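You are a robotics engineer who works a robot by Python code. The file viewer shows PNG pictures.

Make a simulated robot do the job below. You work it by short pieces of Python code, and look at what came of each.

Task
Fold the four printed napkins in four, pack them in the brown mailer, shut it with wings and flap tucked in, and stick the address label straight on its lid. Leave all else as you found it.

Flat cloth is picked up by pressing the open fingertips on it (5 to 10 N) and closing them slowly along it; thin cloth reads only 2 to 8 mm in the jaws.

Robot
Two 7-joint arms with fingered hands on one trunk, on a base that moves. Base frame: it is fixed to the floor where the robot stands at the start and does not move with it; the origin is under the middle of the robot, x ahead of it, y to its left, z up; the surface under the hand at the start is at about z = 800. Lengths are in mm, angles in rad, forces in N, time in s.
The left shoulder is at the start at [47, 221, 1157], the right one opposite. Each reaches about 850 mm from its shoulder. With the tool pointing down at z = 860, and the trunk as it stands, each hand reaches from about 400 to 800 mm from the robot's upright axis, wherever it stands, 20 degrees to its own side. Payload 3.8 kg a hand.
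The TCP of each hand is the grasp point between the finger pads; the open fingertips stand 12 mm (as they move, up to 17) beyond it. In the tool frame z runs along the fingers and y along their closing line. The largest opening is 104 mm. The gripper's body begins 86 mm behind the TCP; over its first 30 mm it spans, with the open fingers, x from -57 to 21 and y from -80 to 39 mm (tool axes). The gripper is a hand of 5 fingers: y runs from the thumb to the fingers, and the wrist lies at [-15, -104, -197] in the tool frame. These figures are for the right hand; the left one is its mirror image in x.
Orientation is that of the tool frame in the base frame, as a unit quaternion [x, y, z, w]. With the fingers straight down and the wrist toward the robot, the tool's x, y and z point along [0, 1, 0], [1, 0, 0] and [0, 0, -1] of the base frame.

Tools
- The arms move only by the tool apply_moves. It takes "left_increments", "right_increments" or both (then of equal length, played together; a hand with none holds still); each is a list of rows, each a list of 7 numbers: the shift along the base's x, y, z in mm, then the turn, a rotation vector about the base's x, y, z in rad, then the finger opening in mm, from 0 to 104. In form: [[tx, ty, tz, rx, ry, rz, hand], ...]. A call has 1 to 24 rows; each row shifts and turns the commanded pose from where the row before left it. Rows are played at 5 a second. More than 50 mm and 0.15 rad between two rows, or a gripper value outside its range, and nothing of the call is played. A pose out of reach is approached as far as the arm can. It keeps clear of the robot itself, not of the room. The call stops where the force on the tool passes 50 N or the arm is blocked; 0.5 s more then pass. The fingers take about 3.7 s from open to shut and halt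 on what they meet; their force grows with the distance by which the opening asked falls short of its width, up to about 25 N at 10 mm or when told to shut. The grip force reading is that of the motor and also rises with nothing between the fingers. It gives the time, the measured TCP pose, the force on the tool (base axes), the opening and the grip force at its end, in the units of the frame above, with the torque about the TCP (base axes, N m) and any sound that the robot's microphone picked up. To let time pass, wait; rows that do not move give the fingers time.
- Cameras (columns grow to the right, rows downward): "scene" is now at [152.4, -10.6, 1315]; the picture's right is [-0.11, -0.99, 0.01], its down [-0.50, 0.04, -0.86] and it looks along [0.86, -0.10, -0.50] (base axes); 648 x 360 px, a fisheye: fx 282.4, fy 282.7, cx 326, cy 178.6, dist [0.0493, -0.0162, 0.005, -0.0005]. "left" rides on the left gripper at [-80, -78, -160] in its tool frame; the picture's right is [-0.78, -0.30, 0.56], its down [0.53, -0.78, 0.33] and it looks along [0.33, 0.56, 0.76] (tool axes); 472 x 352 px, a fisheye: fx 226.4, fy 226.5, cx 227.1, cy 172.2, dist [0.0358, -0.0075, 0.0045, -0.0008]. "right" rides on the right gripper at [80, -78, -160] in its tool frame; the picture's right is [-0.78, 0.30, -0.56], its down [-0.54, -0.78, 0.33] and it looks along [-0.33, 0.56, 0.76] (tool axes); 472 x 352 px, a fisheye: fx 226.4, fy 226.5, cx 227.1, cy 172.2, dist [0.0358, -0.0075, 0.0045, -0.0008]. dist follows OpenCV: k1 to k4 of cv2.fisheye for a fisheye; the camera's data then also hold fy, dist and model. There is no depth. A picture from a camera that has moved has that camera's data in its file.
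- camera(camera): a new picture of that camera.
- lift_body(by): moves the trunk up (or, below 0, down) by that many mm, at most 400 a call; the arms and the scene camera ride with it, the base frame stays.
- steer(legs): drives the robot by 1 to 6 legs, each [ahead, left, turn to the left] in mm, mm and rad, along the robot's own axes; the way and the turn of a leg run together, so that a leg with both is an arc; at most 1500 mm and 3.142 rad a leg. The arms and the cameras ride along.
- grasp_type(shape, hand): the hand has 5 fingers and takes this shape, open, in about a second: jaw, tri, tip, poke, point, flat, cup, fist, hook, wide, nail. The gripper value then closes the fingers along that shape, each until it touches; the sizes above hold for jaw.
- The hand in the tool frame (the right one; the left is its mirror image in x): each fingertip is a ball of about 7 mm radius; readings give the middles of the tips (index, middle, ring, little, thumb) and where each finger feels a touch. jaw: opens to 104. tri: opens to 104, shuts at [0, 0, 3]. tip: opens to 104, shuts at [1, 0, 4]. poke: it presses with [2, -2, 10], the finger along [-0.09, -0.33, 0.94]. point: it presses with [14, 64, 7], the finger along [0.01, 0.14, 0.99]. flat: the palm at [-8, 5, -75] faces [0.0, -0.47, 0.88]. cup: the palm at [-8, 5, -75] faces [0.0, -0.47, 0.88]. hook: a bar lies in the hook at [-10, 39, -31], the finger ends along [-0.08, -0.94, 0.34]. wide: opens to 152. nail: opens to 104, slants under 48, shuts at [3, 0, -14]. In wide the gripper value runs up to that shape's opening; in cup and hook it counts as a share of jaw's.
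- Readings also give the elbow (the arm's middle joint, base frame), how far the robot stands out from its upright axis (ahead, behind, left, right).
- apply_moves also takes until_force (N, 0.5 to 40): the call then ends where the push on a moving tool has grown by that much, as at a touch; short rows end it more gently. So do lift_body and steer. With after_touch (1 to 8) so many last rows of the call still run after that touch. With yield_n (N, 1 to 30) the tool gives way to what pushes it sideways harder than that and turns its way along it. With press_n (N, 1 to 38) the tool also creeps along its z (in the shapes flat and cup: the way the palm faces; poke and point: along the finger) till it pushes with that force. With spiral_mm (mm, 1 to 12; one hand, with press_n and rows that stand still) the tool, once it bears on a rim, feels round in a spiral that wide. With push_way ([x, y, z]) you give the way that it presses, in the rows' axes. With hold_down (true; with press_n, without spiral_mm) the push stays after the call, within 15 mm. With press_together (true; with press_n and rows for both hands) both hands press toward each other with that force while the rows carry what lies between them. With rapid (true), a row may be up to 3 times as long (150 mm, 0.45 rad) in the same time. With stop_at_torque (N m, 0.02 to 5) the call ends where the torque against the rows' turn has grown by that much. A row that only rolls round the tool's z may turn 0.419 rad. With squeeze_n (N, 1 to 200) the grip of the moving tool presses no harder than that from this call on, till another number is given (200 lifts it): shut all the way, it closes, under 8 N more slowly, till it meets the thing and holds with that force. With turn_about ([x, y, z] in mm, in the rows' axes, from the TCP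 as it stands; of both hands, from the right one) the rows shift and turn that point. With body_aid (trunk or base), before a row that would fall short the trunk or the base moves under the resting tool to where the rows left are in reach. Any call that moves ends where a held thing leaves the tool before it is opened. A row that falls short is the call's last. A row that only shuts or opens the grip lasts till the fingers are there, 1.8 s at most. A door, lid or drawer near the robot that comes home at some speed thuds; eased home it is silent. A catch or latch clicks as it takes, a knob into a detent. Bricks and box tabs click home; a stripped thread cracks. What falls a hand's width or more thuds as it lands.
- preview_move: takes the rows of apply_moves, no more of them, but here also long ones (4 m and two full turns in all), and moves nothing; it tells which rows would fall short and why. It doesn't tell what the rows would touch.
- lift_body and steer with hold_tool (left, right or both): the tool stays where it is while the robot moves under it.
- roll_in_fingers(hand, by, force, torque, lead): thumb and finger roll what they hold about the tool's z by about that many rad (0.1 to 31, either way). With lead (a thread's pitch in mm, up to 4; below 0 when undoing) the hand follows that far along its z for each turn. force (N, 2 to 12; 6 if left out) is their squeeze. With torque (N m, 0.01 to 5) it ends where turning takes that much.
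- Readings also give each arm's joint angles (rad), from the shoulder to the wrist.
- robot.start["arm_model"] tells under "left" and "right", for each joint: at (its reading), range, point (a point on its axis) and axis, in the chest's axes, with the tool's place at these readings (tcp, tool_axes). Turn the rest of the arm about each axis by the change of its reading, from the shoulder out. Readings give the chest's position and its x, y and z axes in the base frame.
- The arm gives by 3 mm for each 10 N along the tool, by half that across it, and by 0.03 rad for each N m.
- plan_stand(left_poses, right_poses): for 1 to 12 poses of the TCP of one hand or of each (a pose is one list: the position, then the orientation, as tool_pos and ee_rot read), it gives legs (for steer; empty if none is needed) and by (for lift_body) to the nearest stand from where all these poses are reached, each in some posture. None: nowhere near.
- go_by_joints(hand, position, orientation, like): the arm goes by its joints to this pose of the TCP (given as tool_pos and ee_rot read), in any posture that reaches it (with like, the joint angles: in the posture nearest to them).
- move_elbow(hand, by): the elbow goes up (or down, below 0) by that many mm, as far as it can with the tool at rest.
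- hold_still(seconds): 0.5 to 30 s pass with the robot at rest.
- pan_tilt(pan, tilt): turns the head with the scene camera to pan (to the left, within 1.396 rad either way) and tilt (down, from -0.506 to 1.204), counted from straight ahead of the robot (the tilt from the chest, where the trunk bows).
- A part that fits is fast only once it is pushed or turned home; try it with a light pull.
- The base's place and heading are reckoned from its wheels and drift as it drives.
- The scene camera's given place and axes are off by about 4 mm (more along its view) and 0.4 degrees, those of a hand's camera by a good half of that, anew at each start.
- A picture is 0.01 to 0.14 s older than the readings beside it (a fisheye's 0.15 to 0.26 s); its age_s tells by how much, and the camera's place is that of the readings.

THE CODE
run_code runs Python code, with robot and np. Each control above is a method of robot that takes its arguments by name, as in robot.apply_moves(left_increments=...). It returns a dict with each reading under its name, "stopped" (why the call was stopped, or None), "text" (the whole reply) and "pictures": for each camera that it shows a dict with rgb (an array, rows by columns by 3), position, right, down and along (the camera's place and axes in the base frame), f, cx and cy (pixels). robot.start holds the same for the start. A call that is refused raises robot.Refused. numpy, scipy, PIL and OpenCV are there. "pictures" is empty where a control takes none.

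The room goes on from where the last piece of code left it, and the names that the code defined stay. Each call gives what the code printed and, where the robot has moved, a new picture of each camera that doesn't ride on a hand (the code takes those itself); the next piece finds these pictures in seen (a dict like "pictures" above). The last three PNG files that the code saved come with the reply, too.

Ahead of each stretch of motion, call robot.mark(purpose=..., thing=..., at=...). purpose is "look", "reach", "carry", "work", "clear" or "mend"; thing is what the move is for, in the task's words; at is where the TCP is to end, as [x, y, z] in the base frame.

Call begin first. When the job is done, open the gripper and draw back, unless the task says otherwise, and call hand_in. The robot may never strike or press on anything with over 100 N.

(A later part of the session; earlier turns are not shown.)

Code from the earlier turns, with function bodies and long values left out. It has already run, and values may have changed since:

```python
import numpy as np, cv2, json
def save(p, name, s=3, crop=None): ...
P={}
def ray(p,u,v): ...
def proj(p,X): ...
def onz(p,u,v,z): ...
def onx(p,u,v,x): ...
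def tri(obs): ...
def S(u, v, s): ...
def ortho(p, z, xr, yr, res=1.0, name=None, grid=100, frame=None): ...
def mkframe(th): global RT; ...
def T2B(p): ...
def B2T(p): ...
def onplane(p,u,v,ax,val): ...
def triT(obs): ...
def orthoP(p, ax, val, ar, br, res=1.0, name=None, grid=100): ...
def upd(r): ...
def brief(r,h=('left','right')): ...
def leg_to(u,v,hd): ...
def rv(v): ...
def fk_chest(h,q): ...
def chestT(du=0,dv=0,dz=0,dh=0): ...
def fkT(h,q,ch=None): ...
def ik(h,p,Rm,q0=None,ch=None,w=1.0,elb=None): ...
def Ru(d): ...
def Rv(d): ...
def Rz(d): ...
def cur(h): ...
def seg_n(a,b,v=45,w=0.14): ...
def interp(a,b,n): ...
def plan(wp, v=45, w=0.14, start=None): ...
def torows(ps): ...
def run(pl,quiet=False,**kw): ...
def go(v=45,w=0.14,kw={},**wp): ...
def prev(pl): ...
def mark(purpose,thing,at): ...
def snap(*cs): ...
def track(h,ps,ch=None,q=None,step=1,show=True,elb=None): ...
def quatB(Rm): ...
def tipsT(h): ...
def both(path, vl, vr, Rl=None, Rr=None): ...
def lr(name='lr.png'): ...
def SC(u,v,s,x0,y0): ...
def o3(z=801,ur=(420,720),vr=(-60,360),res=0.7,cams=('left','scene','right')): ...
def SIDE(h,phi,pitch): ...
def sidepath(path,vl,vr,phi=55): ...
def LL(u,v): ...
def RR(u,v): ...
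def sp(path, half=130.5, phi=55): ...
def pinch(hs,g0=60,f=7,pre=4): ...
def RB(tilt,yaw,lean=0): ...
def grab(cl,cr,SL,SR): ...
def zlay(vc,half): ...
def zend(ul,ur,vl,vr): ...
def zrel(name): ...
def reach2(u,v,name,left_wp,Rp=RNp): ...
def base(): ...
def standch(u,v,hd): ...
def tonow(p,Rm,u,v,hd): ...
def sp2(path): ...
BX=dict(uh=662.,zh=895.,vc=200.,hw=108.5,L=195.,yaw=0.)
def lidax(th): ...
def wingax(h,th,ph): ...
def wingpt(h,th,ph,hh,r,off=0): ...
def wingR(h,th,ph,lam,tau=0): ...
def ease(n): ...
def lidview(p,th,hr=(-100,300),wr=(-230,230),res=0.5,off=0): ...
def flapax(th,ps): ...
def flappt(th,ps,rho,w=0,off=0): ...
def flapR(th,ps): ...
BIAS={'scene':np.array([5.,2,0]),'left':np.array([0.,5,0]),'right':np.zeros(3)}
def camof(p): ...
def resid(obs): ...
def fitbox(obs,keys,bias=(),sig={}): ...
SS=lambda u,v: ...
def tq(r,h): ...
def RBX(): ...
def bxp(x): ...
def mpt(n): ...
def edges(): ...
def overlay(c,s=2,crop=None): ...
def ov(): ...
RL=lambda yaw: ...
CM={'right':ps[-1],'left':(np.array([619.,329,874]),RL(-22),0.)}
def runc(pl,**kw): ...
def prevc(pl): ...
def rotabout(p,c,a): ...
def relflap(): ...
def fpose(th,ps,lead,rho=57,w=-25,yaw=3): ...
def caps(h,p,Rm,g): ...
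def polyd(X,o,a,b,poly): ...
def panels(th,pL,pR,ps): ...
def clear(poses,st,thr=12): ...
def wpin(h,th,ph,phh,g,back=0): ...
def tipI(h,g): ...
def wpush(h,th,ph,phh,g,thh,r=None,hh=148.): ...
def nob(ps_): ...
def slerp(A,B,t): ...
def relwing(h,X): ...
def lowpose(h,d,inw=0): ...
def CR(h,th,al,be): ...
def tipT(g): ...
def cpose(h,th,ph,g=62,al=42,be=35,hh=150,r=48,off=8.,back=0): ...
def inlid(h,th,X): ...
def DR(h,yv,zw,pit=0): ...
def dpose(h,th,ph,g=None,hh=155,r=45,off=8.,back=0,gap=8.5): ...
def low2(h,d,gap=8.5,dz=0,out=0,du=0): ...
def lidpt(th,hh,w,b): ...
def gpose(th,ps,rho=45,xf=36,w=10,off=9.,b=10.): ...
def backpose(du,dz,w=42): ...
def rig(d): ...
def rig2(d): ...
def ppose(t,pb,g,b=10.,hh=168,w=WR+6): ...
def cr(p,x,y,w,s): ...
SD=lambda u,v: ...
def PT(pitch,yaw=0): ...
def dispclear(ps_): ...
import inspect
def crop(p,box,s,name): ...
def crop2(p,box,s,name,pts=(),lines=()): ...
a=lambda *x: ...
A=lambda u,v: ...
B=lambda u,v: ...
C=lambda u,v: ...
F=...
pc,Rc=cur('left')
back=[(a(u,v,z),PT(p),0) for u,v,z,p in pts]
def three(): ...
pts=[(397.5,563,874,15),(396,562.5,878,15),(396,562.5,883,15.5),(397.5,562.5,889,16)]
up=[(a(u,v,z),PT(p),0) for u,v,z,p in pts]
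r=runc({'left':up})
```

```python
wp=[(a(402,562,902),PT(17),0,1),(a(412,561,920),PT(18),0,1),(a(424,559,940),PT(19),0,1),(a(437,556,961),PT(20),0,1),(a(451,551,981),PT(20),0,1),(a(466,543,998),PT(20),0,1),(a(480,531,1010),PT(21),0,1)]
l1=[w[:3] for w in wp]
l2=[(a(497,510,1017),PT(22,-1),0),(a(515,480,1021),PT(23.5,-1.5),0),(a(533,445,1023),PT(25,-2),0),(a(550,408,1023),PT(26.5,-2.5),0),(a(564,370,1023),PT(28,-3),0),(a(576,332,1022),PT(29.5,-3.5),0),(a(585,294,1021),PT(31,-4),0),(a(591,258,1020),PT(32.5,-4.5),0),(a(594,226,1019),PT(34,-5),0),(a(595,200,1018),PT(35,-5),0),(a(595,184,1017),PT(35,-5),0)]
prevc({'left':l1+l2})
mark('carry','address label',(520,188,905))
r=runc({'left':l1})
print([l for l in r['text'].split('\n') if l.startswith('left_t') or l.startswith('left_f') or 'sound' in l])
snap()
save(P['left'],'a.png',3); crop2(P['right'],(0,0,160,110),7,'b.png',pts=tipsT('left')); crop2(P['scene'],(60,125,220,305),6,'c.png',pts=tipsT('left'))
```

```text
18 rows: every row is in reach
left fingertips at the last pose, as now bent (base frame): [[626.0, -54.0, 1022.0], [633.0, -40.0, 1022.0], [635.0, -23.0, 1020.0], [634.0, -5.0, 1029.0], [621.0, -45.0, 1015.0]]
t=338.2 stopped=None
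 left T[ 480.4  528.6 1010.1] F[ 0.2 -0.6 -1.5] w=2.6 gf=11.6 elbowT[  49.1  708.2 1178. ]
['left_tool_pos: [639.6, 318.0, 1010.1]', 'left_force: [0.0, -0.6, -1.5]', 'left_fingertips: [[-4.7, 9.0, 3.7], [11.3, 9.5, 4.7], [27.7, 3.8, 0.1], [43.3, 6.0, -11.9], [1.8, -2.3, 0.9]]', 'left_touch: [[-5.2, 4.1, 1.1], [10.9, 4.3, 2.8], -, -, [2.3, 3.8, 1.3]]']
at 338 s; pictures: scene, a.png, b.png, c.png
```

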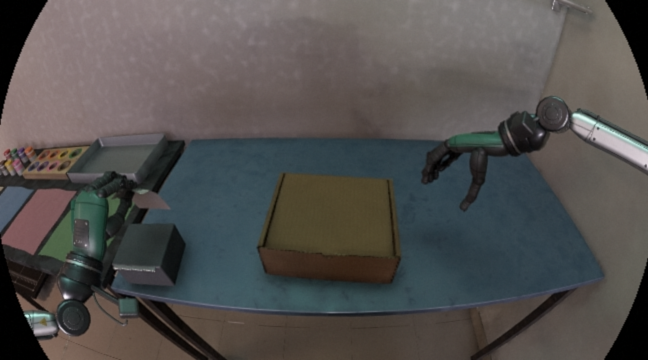

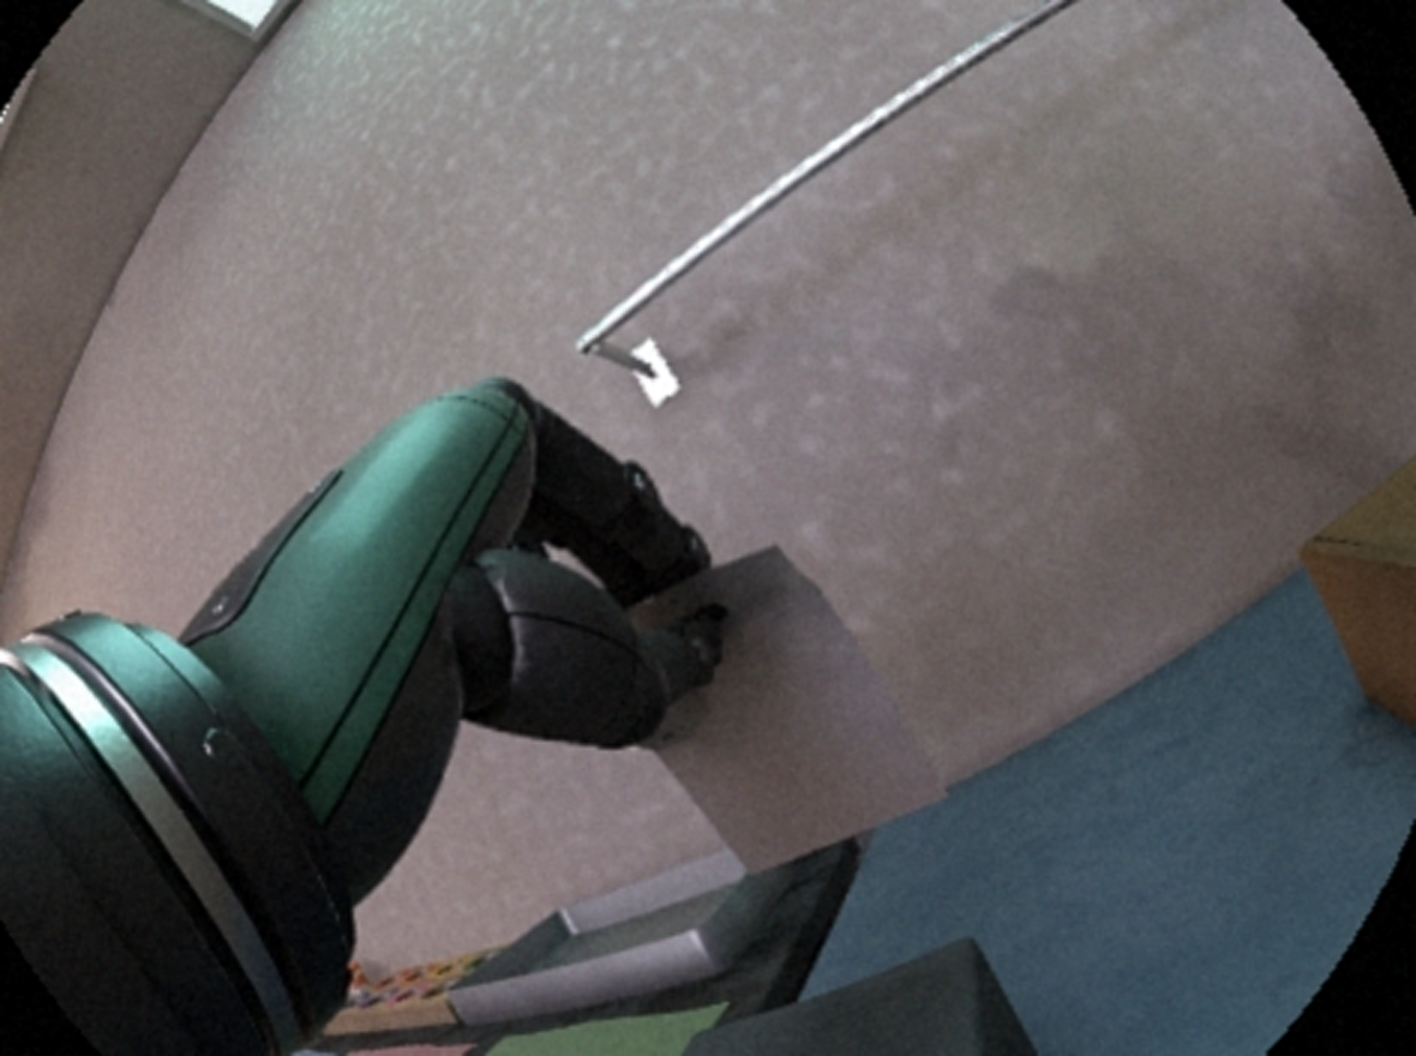

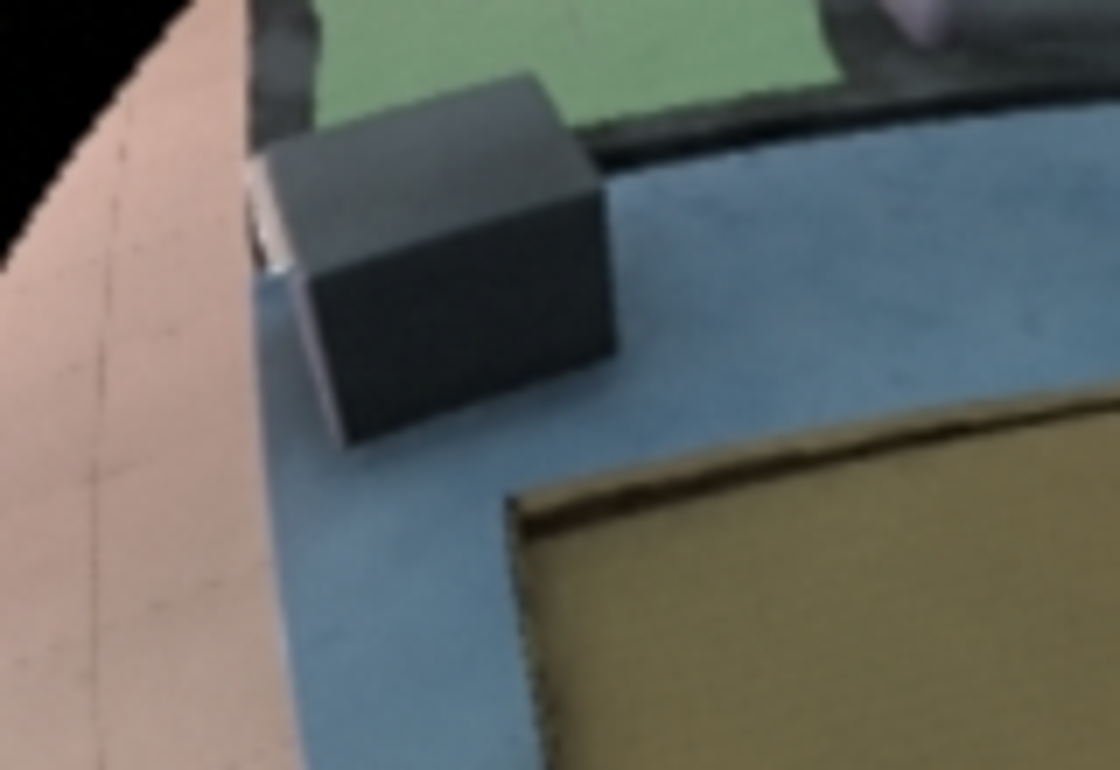

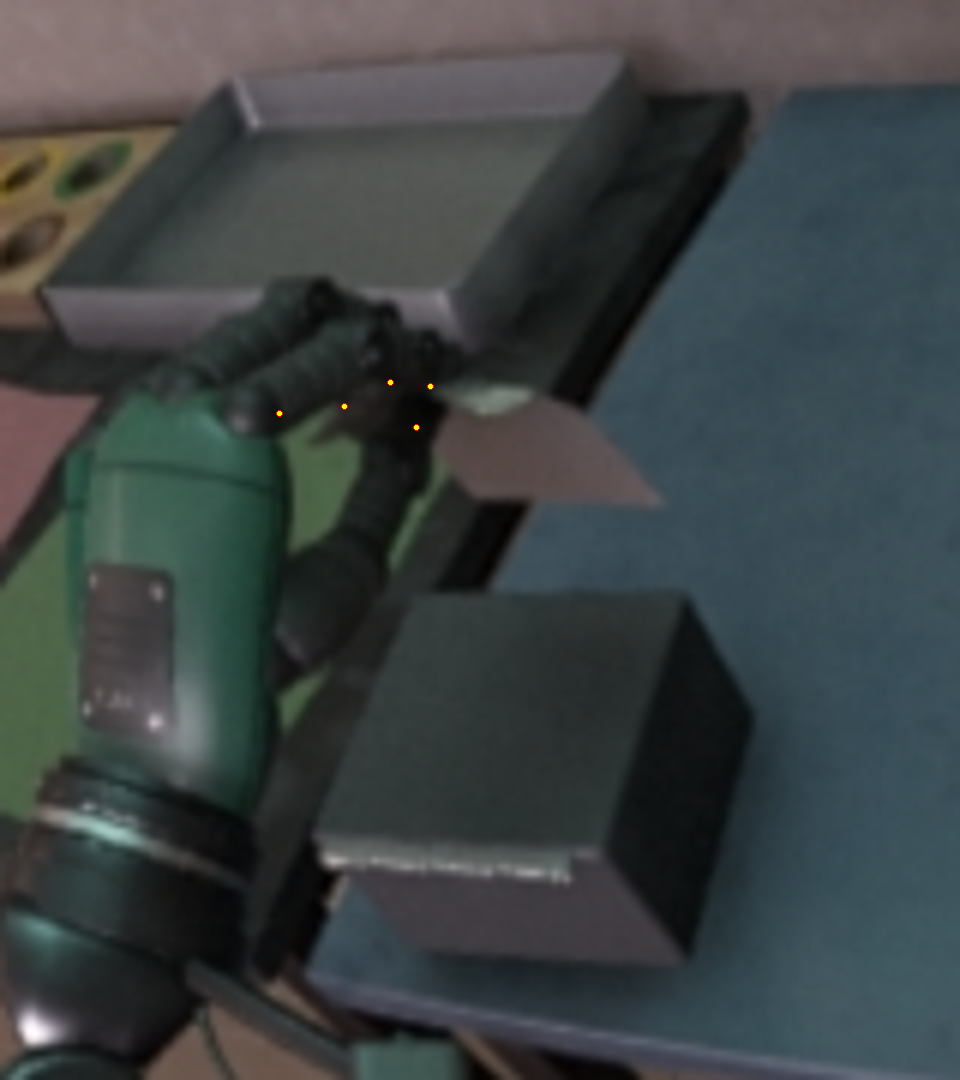

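```python
A=lambda u,v:(P['left'],u/3-0.5,v/3-0.5)
C=lambda u,v:(P['scene'],60+u/6-0.5,125+v/6-0.5)
B=lambda u,v:(P['right'],u/7-0.5,v/7-0.5)
pc,Rc=cur('left')
for k,o in {'tailR':[A(948,795),C(662,503)],'tailL':[A(748,873),C(472,498)],'frontR':[A(778,545),C(487,415)]}.items():
    X,e=triT(o); print(k,X,e,'rel',X-pc,'tool',Rc.T@(X-pc))
for k,o in {'top_fr':[B(315,280),C(605,850)],'top_br':[B(603,187),C(683,595)],'top_bl':[B(530,72),C(415,597)],'top_fl':[B(262,153),C(320,833)]}.items(): print(k,triT(o))
print(BX, BIAS)
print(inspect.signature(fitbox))
crop2(P['scene'],(245,160,415,295),7,'c.png')
crop2(P['right'],(60,40,260,235),6,'b.png')
```

```text
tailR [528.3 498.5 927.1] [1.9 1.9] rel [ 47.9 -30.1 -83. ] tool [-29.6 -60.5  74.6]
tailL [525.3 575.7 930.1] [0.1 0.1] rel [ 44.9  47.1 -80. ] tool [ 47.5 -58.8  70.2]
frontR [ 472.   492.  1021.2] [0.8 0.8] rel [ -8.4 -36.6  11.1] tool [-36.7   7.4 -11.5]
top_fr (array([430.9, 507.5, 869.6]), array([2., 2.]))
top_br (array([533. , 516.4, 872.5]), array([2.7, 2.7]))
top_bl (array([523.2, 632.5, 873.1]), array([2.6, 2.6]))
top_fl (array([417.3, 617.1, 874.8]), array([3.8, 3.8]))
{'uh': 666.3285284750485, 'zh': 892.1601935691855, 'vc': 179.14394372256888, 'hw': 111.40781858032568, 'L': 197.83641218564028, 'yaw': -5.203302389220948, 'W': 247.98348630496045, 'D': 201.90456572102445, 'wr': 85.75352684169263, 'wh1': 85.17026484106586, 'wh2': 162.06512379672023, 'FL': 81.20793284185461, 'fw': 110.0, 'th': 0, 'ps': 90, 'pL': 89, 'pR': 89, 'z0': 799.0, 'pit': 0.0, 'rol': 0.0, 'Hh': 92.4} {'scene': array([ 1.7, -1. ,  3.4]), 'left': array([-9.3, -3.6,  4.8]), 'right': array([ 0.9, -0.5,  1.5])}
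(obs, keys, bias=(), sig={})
at 338 s; pictures: c.png, b.png
```

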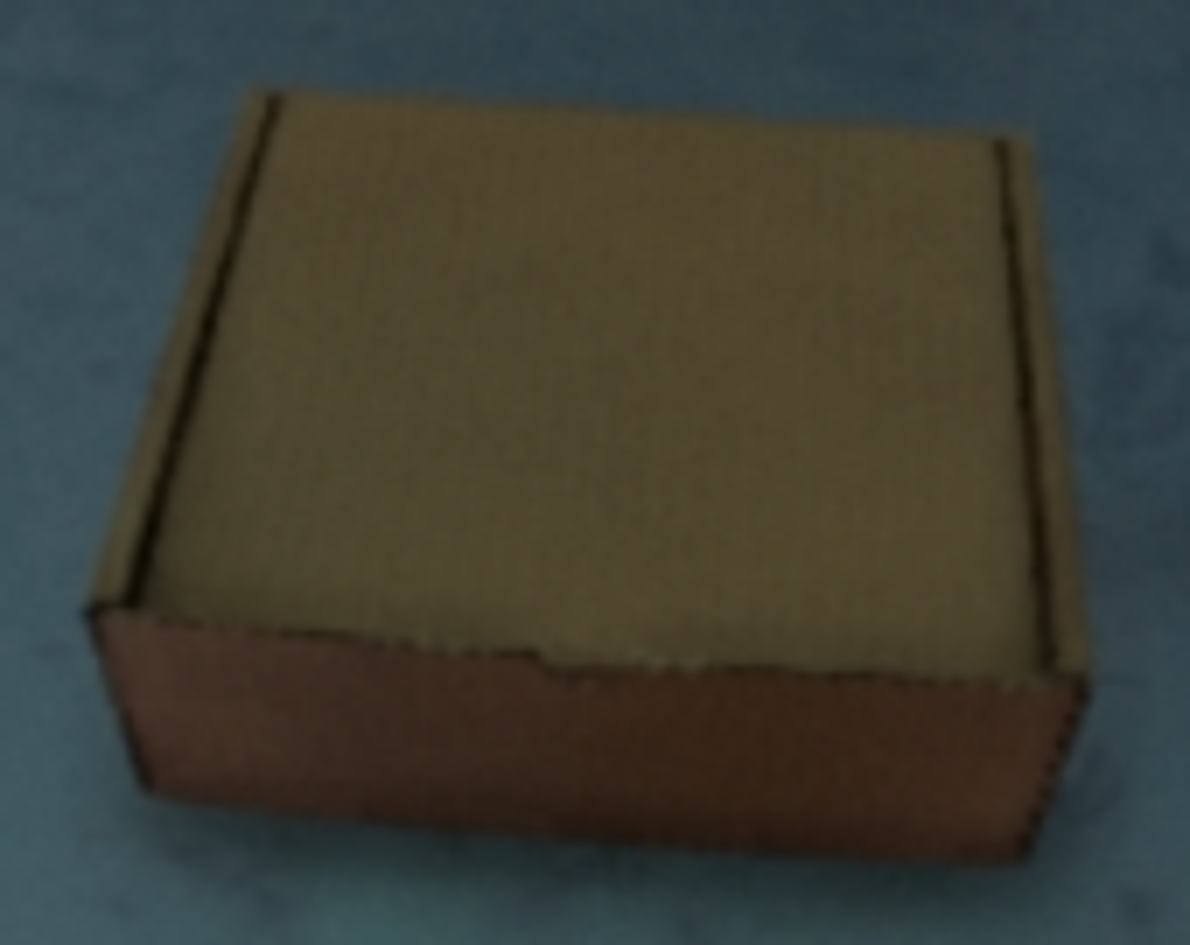

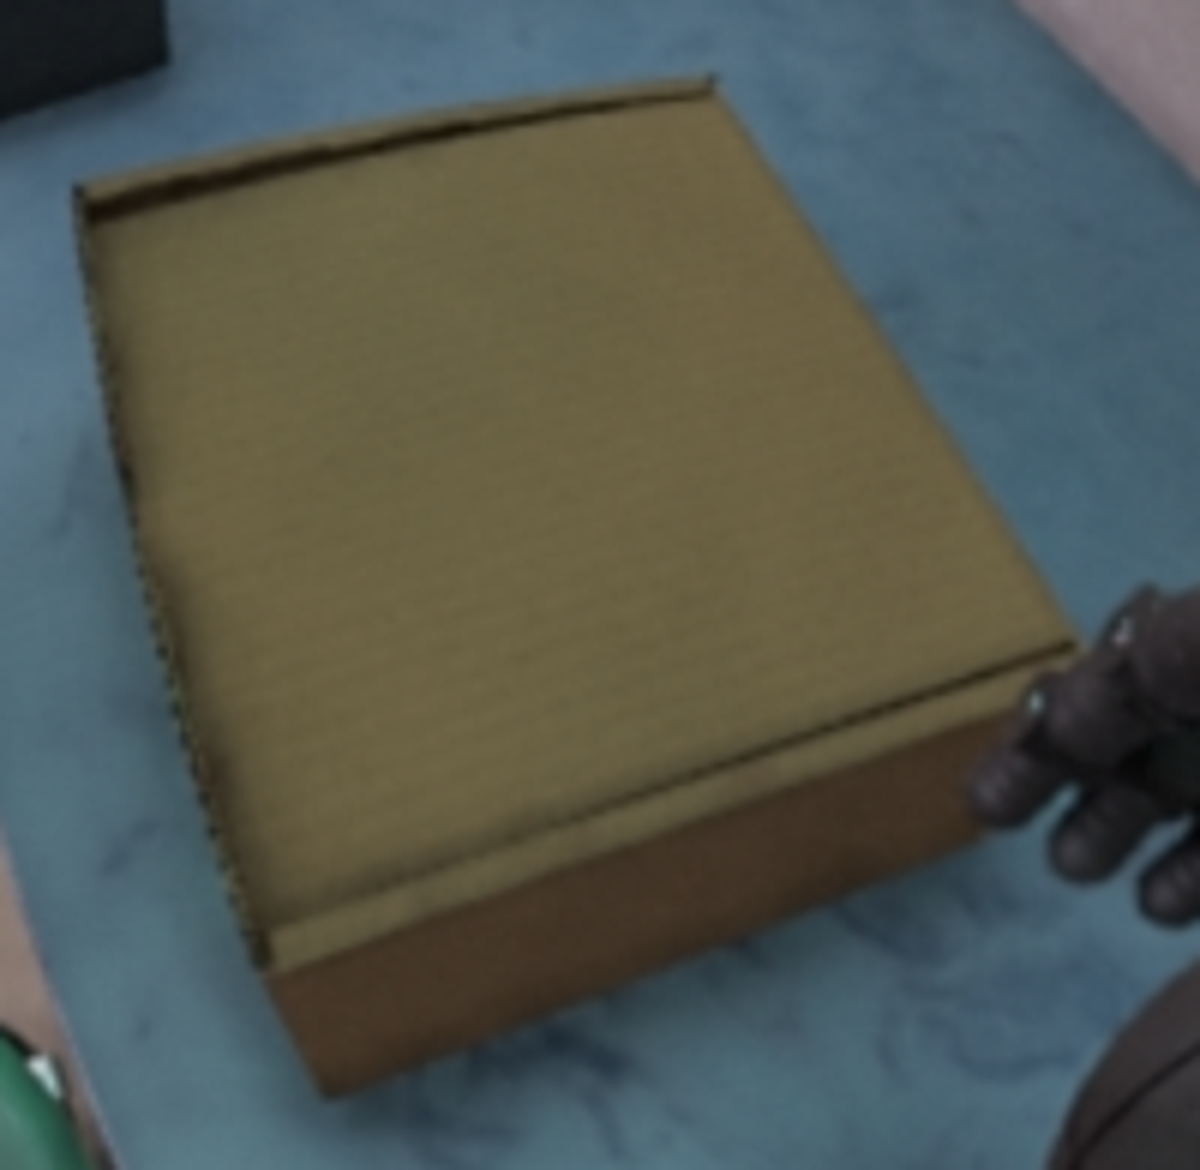

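```python
C=lambda u,v:(P['scene'],245+u/7-0.5,160+v/7-0.5)
B=lambda u,v:(P['right'],60+u/6-0.5,40+v/6-0.5)
ob={'FrimL':[C(87,607),B(75,188)],'FrimR':[C(1088,682),B(258,970)],'BrimL':[C(250,92),B(713,75)],'FbotR':[C(1028,862),B(328,1100)],
'lidFL':[C(143,610),B(92,222)],'lidBL':[C(282,95),B(715,95)],'lidBR':[C(995,138),B(1068,638)]}
K={}
for k,o in ob.items():
    K[k]=triT(o)[0]; print(k,triT(o))
import math
ang=lambda d:math.degrees(math.atan2(d[1],d[0]))
print('front',ang(K['FrimL']-K['FrimR'])-90,'left',ang(K['BrimL']-K['FrimL']),'back',ang(K['lidBL']-K['lidBR'])-90)
for z in (892,895):
    S={k:onplane(*C(*uv),2,z) for k,uv in {'FL':(87,607),'FR':(1088,682),'BL':(250,92),'BR':(1028,138)}.items()}
    print(z,S,'centre',sum(S.values())/4,[round(x,1) for x in (ang(S['FL']-S['FR'])-90,ang(S['BL']-S['BR'])-90,ang(S['BL']-S['FL']),ang(S['BR']-S['FR']))])
```

```text
FrimL (array([472.2, 317.3, 894.7]), array([2.5, 2.5]))
FrimR (array([449.4,  72.3, 897.1]), array([1.8, 1.8]))
BrimL (array([673.8, 300.5, 894.6]), array([1.4, 1.4]))
FbotR (array([449.9,  70.9, 806. ]), array([1.3, 1.3]))
lidFL (array([474.3, 303.8, 891.2]), array([2.5, 2.5]))
lidBL (array([669.2, 289.3, 895.7]), array([2.4, 2.4]))
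lidBR (array([647.8,  65.7, 896.8]), array([2.3, 2.3]))
front -5.317659224445592 left -4.753151166270553 back -5.48559660661563
892 {'FL': array([476.9, 319.6, 892. ]), 'FR': array([454.3,  71.7, 892. ]), 'BL': array([679. , 301.7, 892. ]), 'BR': array([656.7,  53.7, 892. ])} centre [566.7 186.7 892. ] [-5.2, -5.1, -5.0, -5.1]
895 {'FL': array([474.8, 318.7, 895. ]), 'FR': array([452.3,  72.7, 895. ]), 'BL': array([675.3, 300.9, 895. ]), 'BR': array([653.2,  54.7, 895. ])} centre [563.9 186.7 895. ] [-5.2, -5.1, -5.0, -5.1]
at 338 s; pictures: none, as the robot has not moved
```

```python
l2=[(a(492,516,1014),PT(21.5,-.5),0),(a(508,488,1018),PT(22.5,-1.2),0),(a(525,454,1020),PT(24,-2),0),(a(541,417,1020),PT(25.5,-3),0),(a(555,379,1020),PT(27,-4),0),(a(567,340,1019),PT(28.5,-5),0),(a(576,301,1018),PT(30,-6),0),(a(583,264,1016),PT(31.5,-6.7),0),(a(587,231,1014),PT(33,-7.3),0),(a(589,204,1012),PT(34,-7.7),0),(a(590,186,1010),PT(34.7,-8),0),(a(590,178,1008),PT(35,-8),0)]
lay=[(a(585,178,995),PT(36,-8),0),(a(578,179,980),PT(38,-8),0),(a(565,180,965),PT(40,-8),0),(a(552,181,950),PT(42,-8),0),(a(538,183,935),PT(44,-8),0),(a(527,184,920),PT(45,-8),0)]
prevc({'left':l2+lay})
r=runc({'left':l2})
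snap()
save(P['left'],'a.png',3); crop2(P['right'],(60,0,280,235),5,'b.png',pts=tipsT('left')); crop2(P['scene'],(245,110,415,295),6,'c.png',pts=tipsT('left'))
```

```text
18 rows: every row is in reach
left fingertips at the last pose, as now bent (base frame): [[562.0, -30.0, 924.0], [571.0, -17.0, 923.0], [573.0, 1.0, 923.0], [575.0, 18.0, 933.0], [558.0, -20.0, 918.0]]
t=341.1 stopped=None
 left T[ 590.9  175.9 1007.3] F[ 0.1 -0.4 -1.3] w=2.3 gf=11.9 elbowT[ 333.4  548.8 1049.1]
at 341 s; pictures: scene, a.png, b.png, c.png
```

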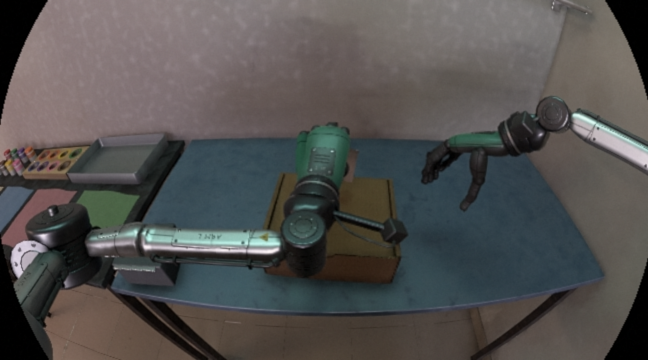

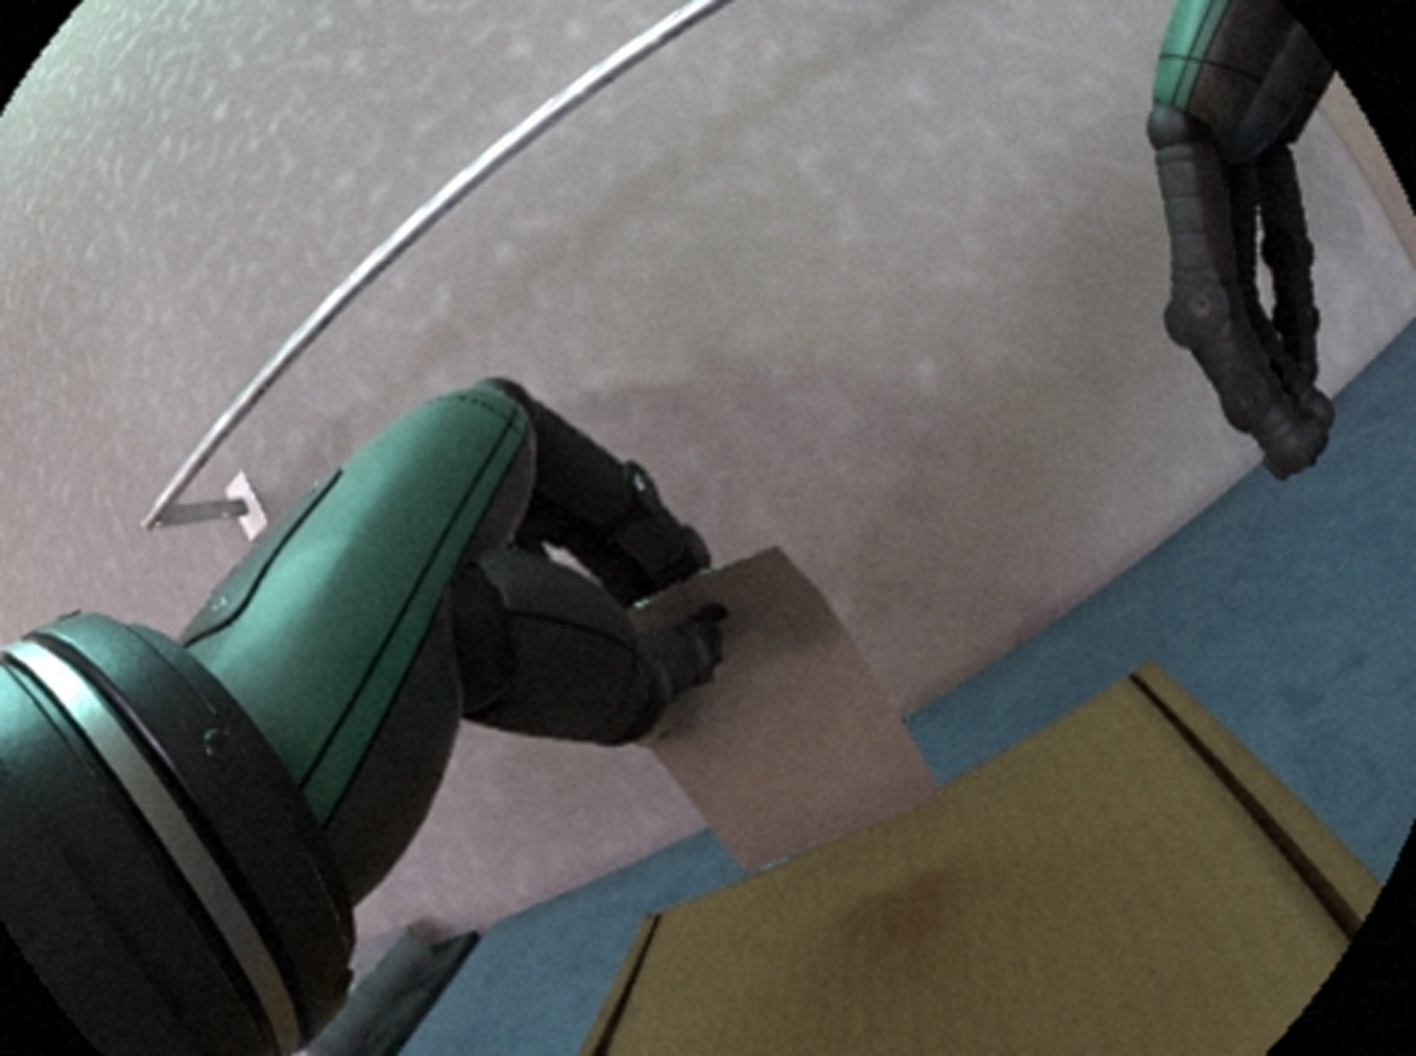

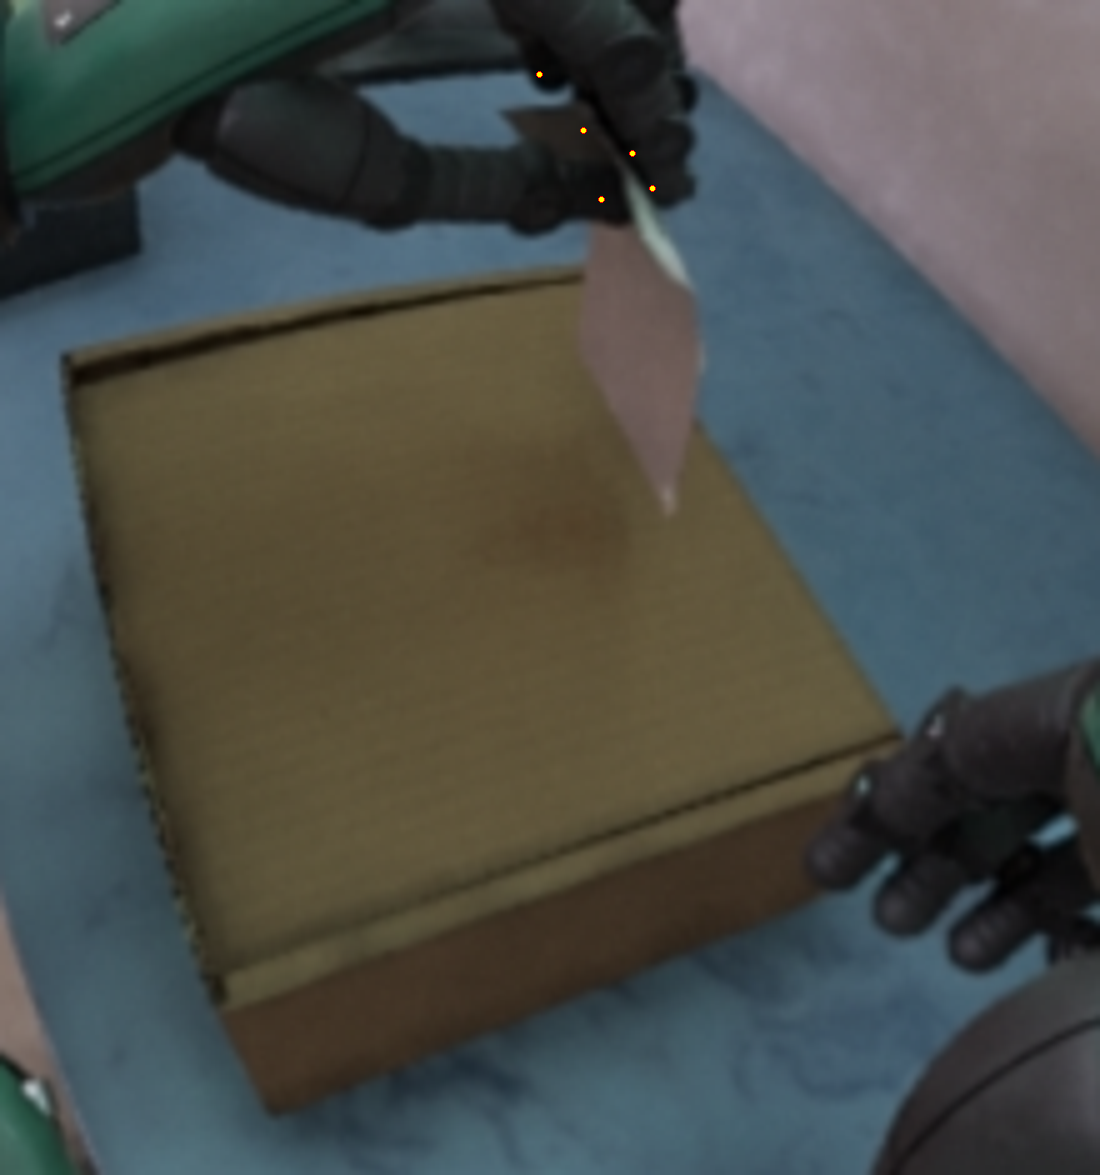

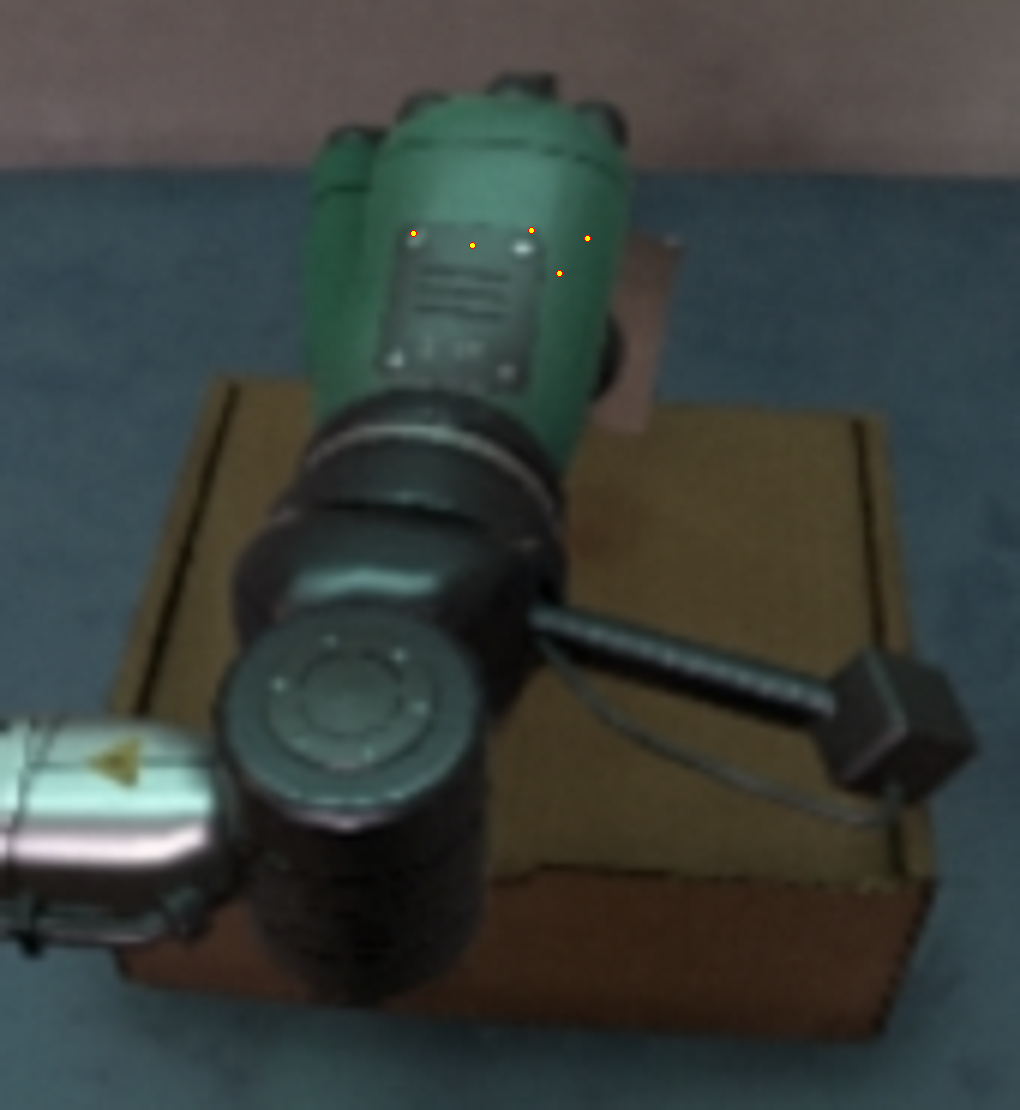

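```python
A=lambda u,v:(P['left'],u/3-0.5,v/3-0.5)
B=lambda u,v:(P['right'],60+u/5-0.5,v/5-0.5)
C=lambda u,v:(P['scene'],245+u/6-0.5,110+v/6-0.5)
pc,Rc=cur('left')
Q={}
for k,o in {'tailR':[A(942,793),B(668,515)],'tailL':[A(748,873),B(580,355)],'frontR':[A(778,545),B(577,100)],'lidBR':[A(1133,678),B(890,735)],'tailRs':[B(668,515),C(640,432)]}.items():
    X,e=triT(o); Q[k]=X; print(k,X,e,'rel',X-pc,'tool',Rc.T@(X-pc))
print('tail edge yaw',ang(Q['tailL']-Q['tailR'])-90, 'dz',(Q['tailL']-Q['tailR'])[2])
for z in (896,900):
    bl=onplane(*A(645,915),2,z); br=onplane(*A(1152,660),2,z); print(z,bl,br,np.linalg.norm(bl-br),ang(bl-br)-90,(bl+br)/2)
    e=onplane(*A(1385,878),2,z); print('right edge',ang(br-e)); e=onplane(*A(582,1050),2,z); print('left edge',ang(bl-e))
crop2(P['left'],(190,160,350,310),7,'a.png')
crop2(P['right'],(145,5,225,115),10,'b.png')
```

```text
tailR [610.9 143.1 917.8] [1.6 1.6] rel [ 20.  -32.8 -89.5] tool [-29.3 -59.5  71.3]
tailL [622.  219.4 917.8] [0. 0.] rel [ 31.1  43.6 -89.5] tool [ 47.8 -59.2  71.3]
frontR [ 561.8  144.3 1034.1] [14.7 14.7] rel [-29.1 -31.5  26.8] tool [-35.4   7.9 -35.2]
lidBR [642.7  61.5 896.4] [2.2 2.2] rel [  51.9 -114.4 -110.9] tool [-105.6  -52.6  119. ]
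tailRs [615.  146.8 918.4] [2.8 2.8] rel [ 24.1 -29.1 -88.9] tool [-25.1 -57.   73.8]
tail edge yaw -8.234917493814379 dz 0.005137703603395494
896 [664.9 295.4 896. ] [642.6  50.  896. ] 246.45835953106553 -5.206883393747077 [653.8 172.7 896. ]
right edge -4.476948271965647
left edge -3.997078846329484
900 [657.5 290.4 900. ] [635.8  52.  900. ] 239.39651541842755 -5.206883393747063 [646.6 171.2 900. ]
right edge -4.476948271965643
left edge -3.997078846329487
at 341 s; pictures: a.png, b.png
```

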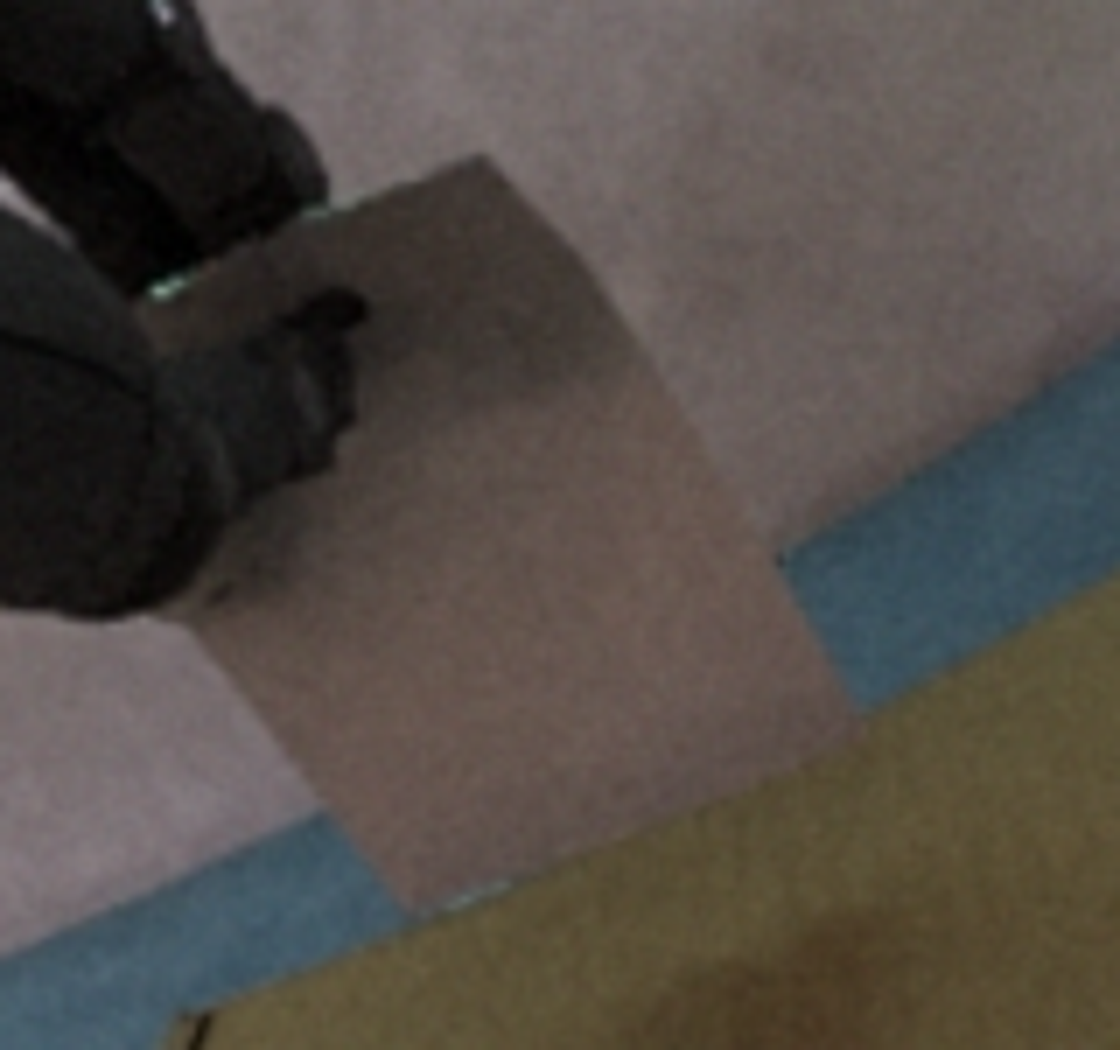

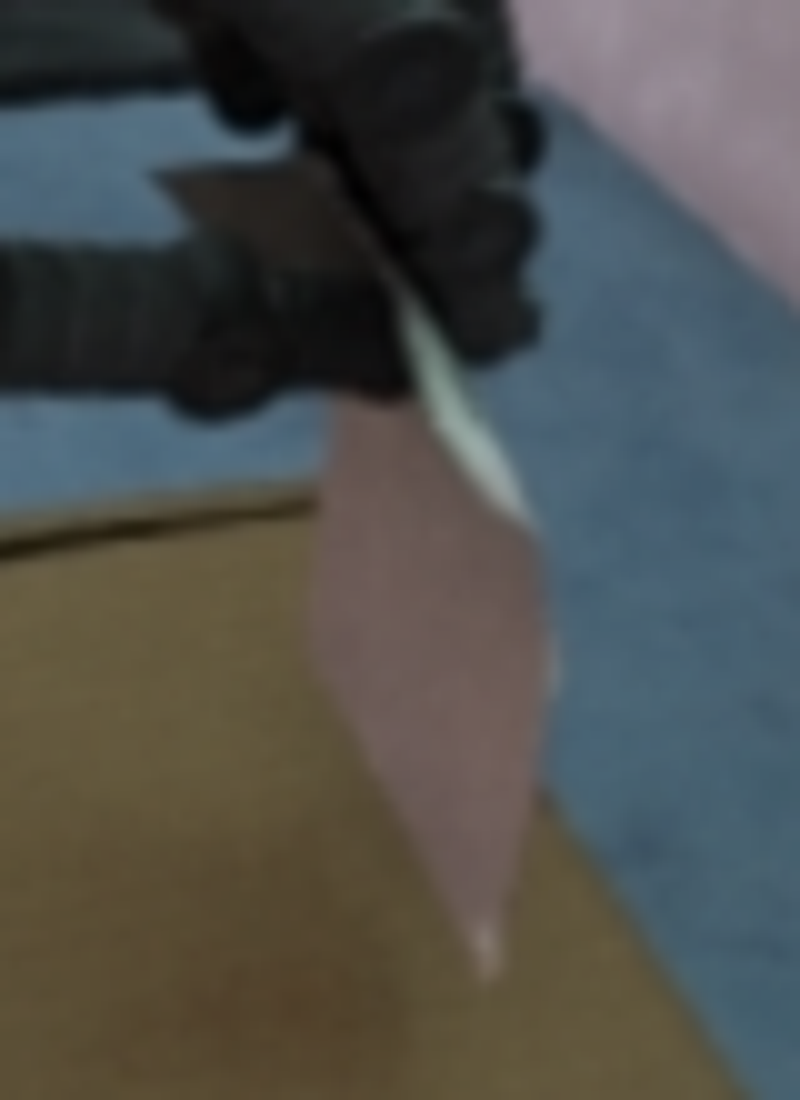

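```python
H=a(652.6,172.6,0); ya=math.radians(-5.1); eu=a(math.cos(ya),math.sin(ya),0); ew=a(-math.sin(ya),math.cos(ya),0)
LP=lambda al,w,z:H+al*eu+w*ew+a(0,0,z)
def loc(X): d=np.array(X)-H; return a(d@eu,d@ew,d[2])
rows=[(-63,-4,1001,35,-7),(-65,-7,993,35,-5.8),(-67.5,-8,986,35,-5.3),(-77,-7.5,982,35,-5.6),(-87,-7,977,35,-6),(-97,-6,970,36,-6.4),(-107,-5,962,37,-6.8),(-116,-4,953,38,-7.2),(-124,-3.3,944,39.5,-7.6),(-131,-2.6,935,41,-7.9),(-136,-2,927,42.5,-8.1),(-140,-1.6,920,44,-8.2),(-142,-1.4,915,45,-8.3)]
lay=[(LP(al,w,z),PT(p,y),0) for al,w,z,p,y in rows]
prevc({'left':lay})
r=runc({'left':lay[:8]})
def three2():
    snap()
    crop2(P['left'],(170,90,420,340),5,'a.png'); crop2(P['right'],(60,20,260,215),6,'b.png',pts=tipsT('left')); crop2(P['scene'],(245,140,415,295),7,'c.png')
three2()
```

```text
13 rows: every row is in reach
left fingertips at the last pose, as now bent (base frame): [[548.0, -25.0, 918.0], [556.0, -11.0, 918.0], [558.0, 6.0, 918.0], [560.0, 23.0, 928.0], [543.0, -14.0, 913.0]]
t=343.2 stopped=None
 left T[537.1 176.9 952.7] F[-0.  -0.8 -1. ] w=2.3 gf=11.4 elbowT[ 319.1  547.2 1020. ]
at 343 s; pictures: scene, a.png, b.png, c.png
```

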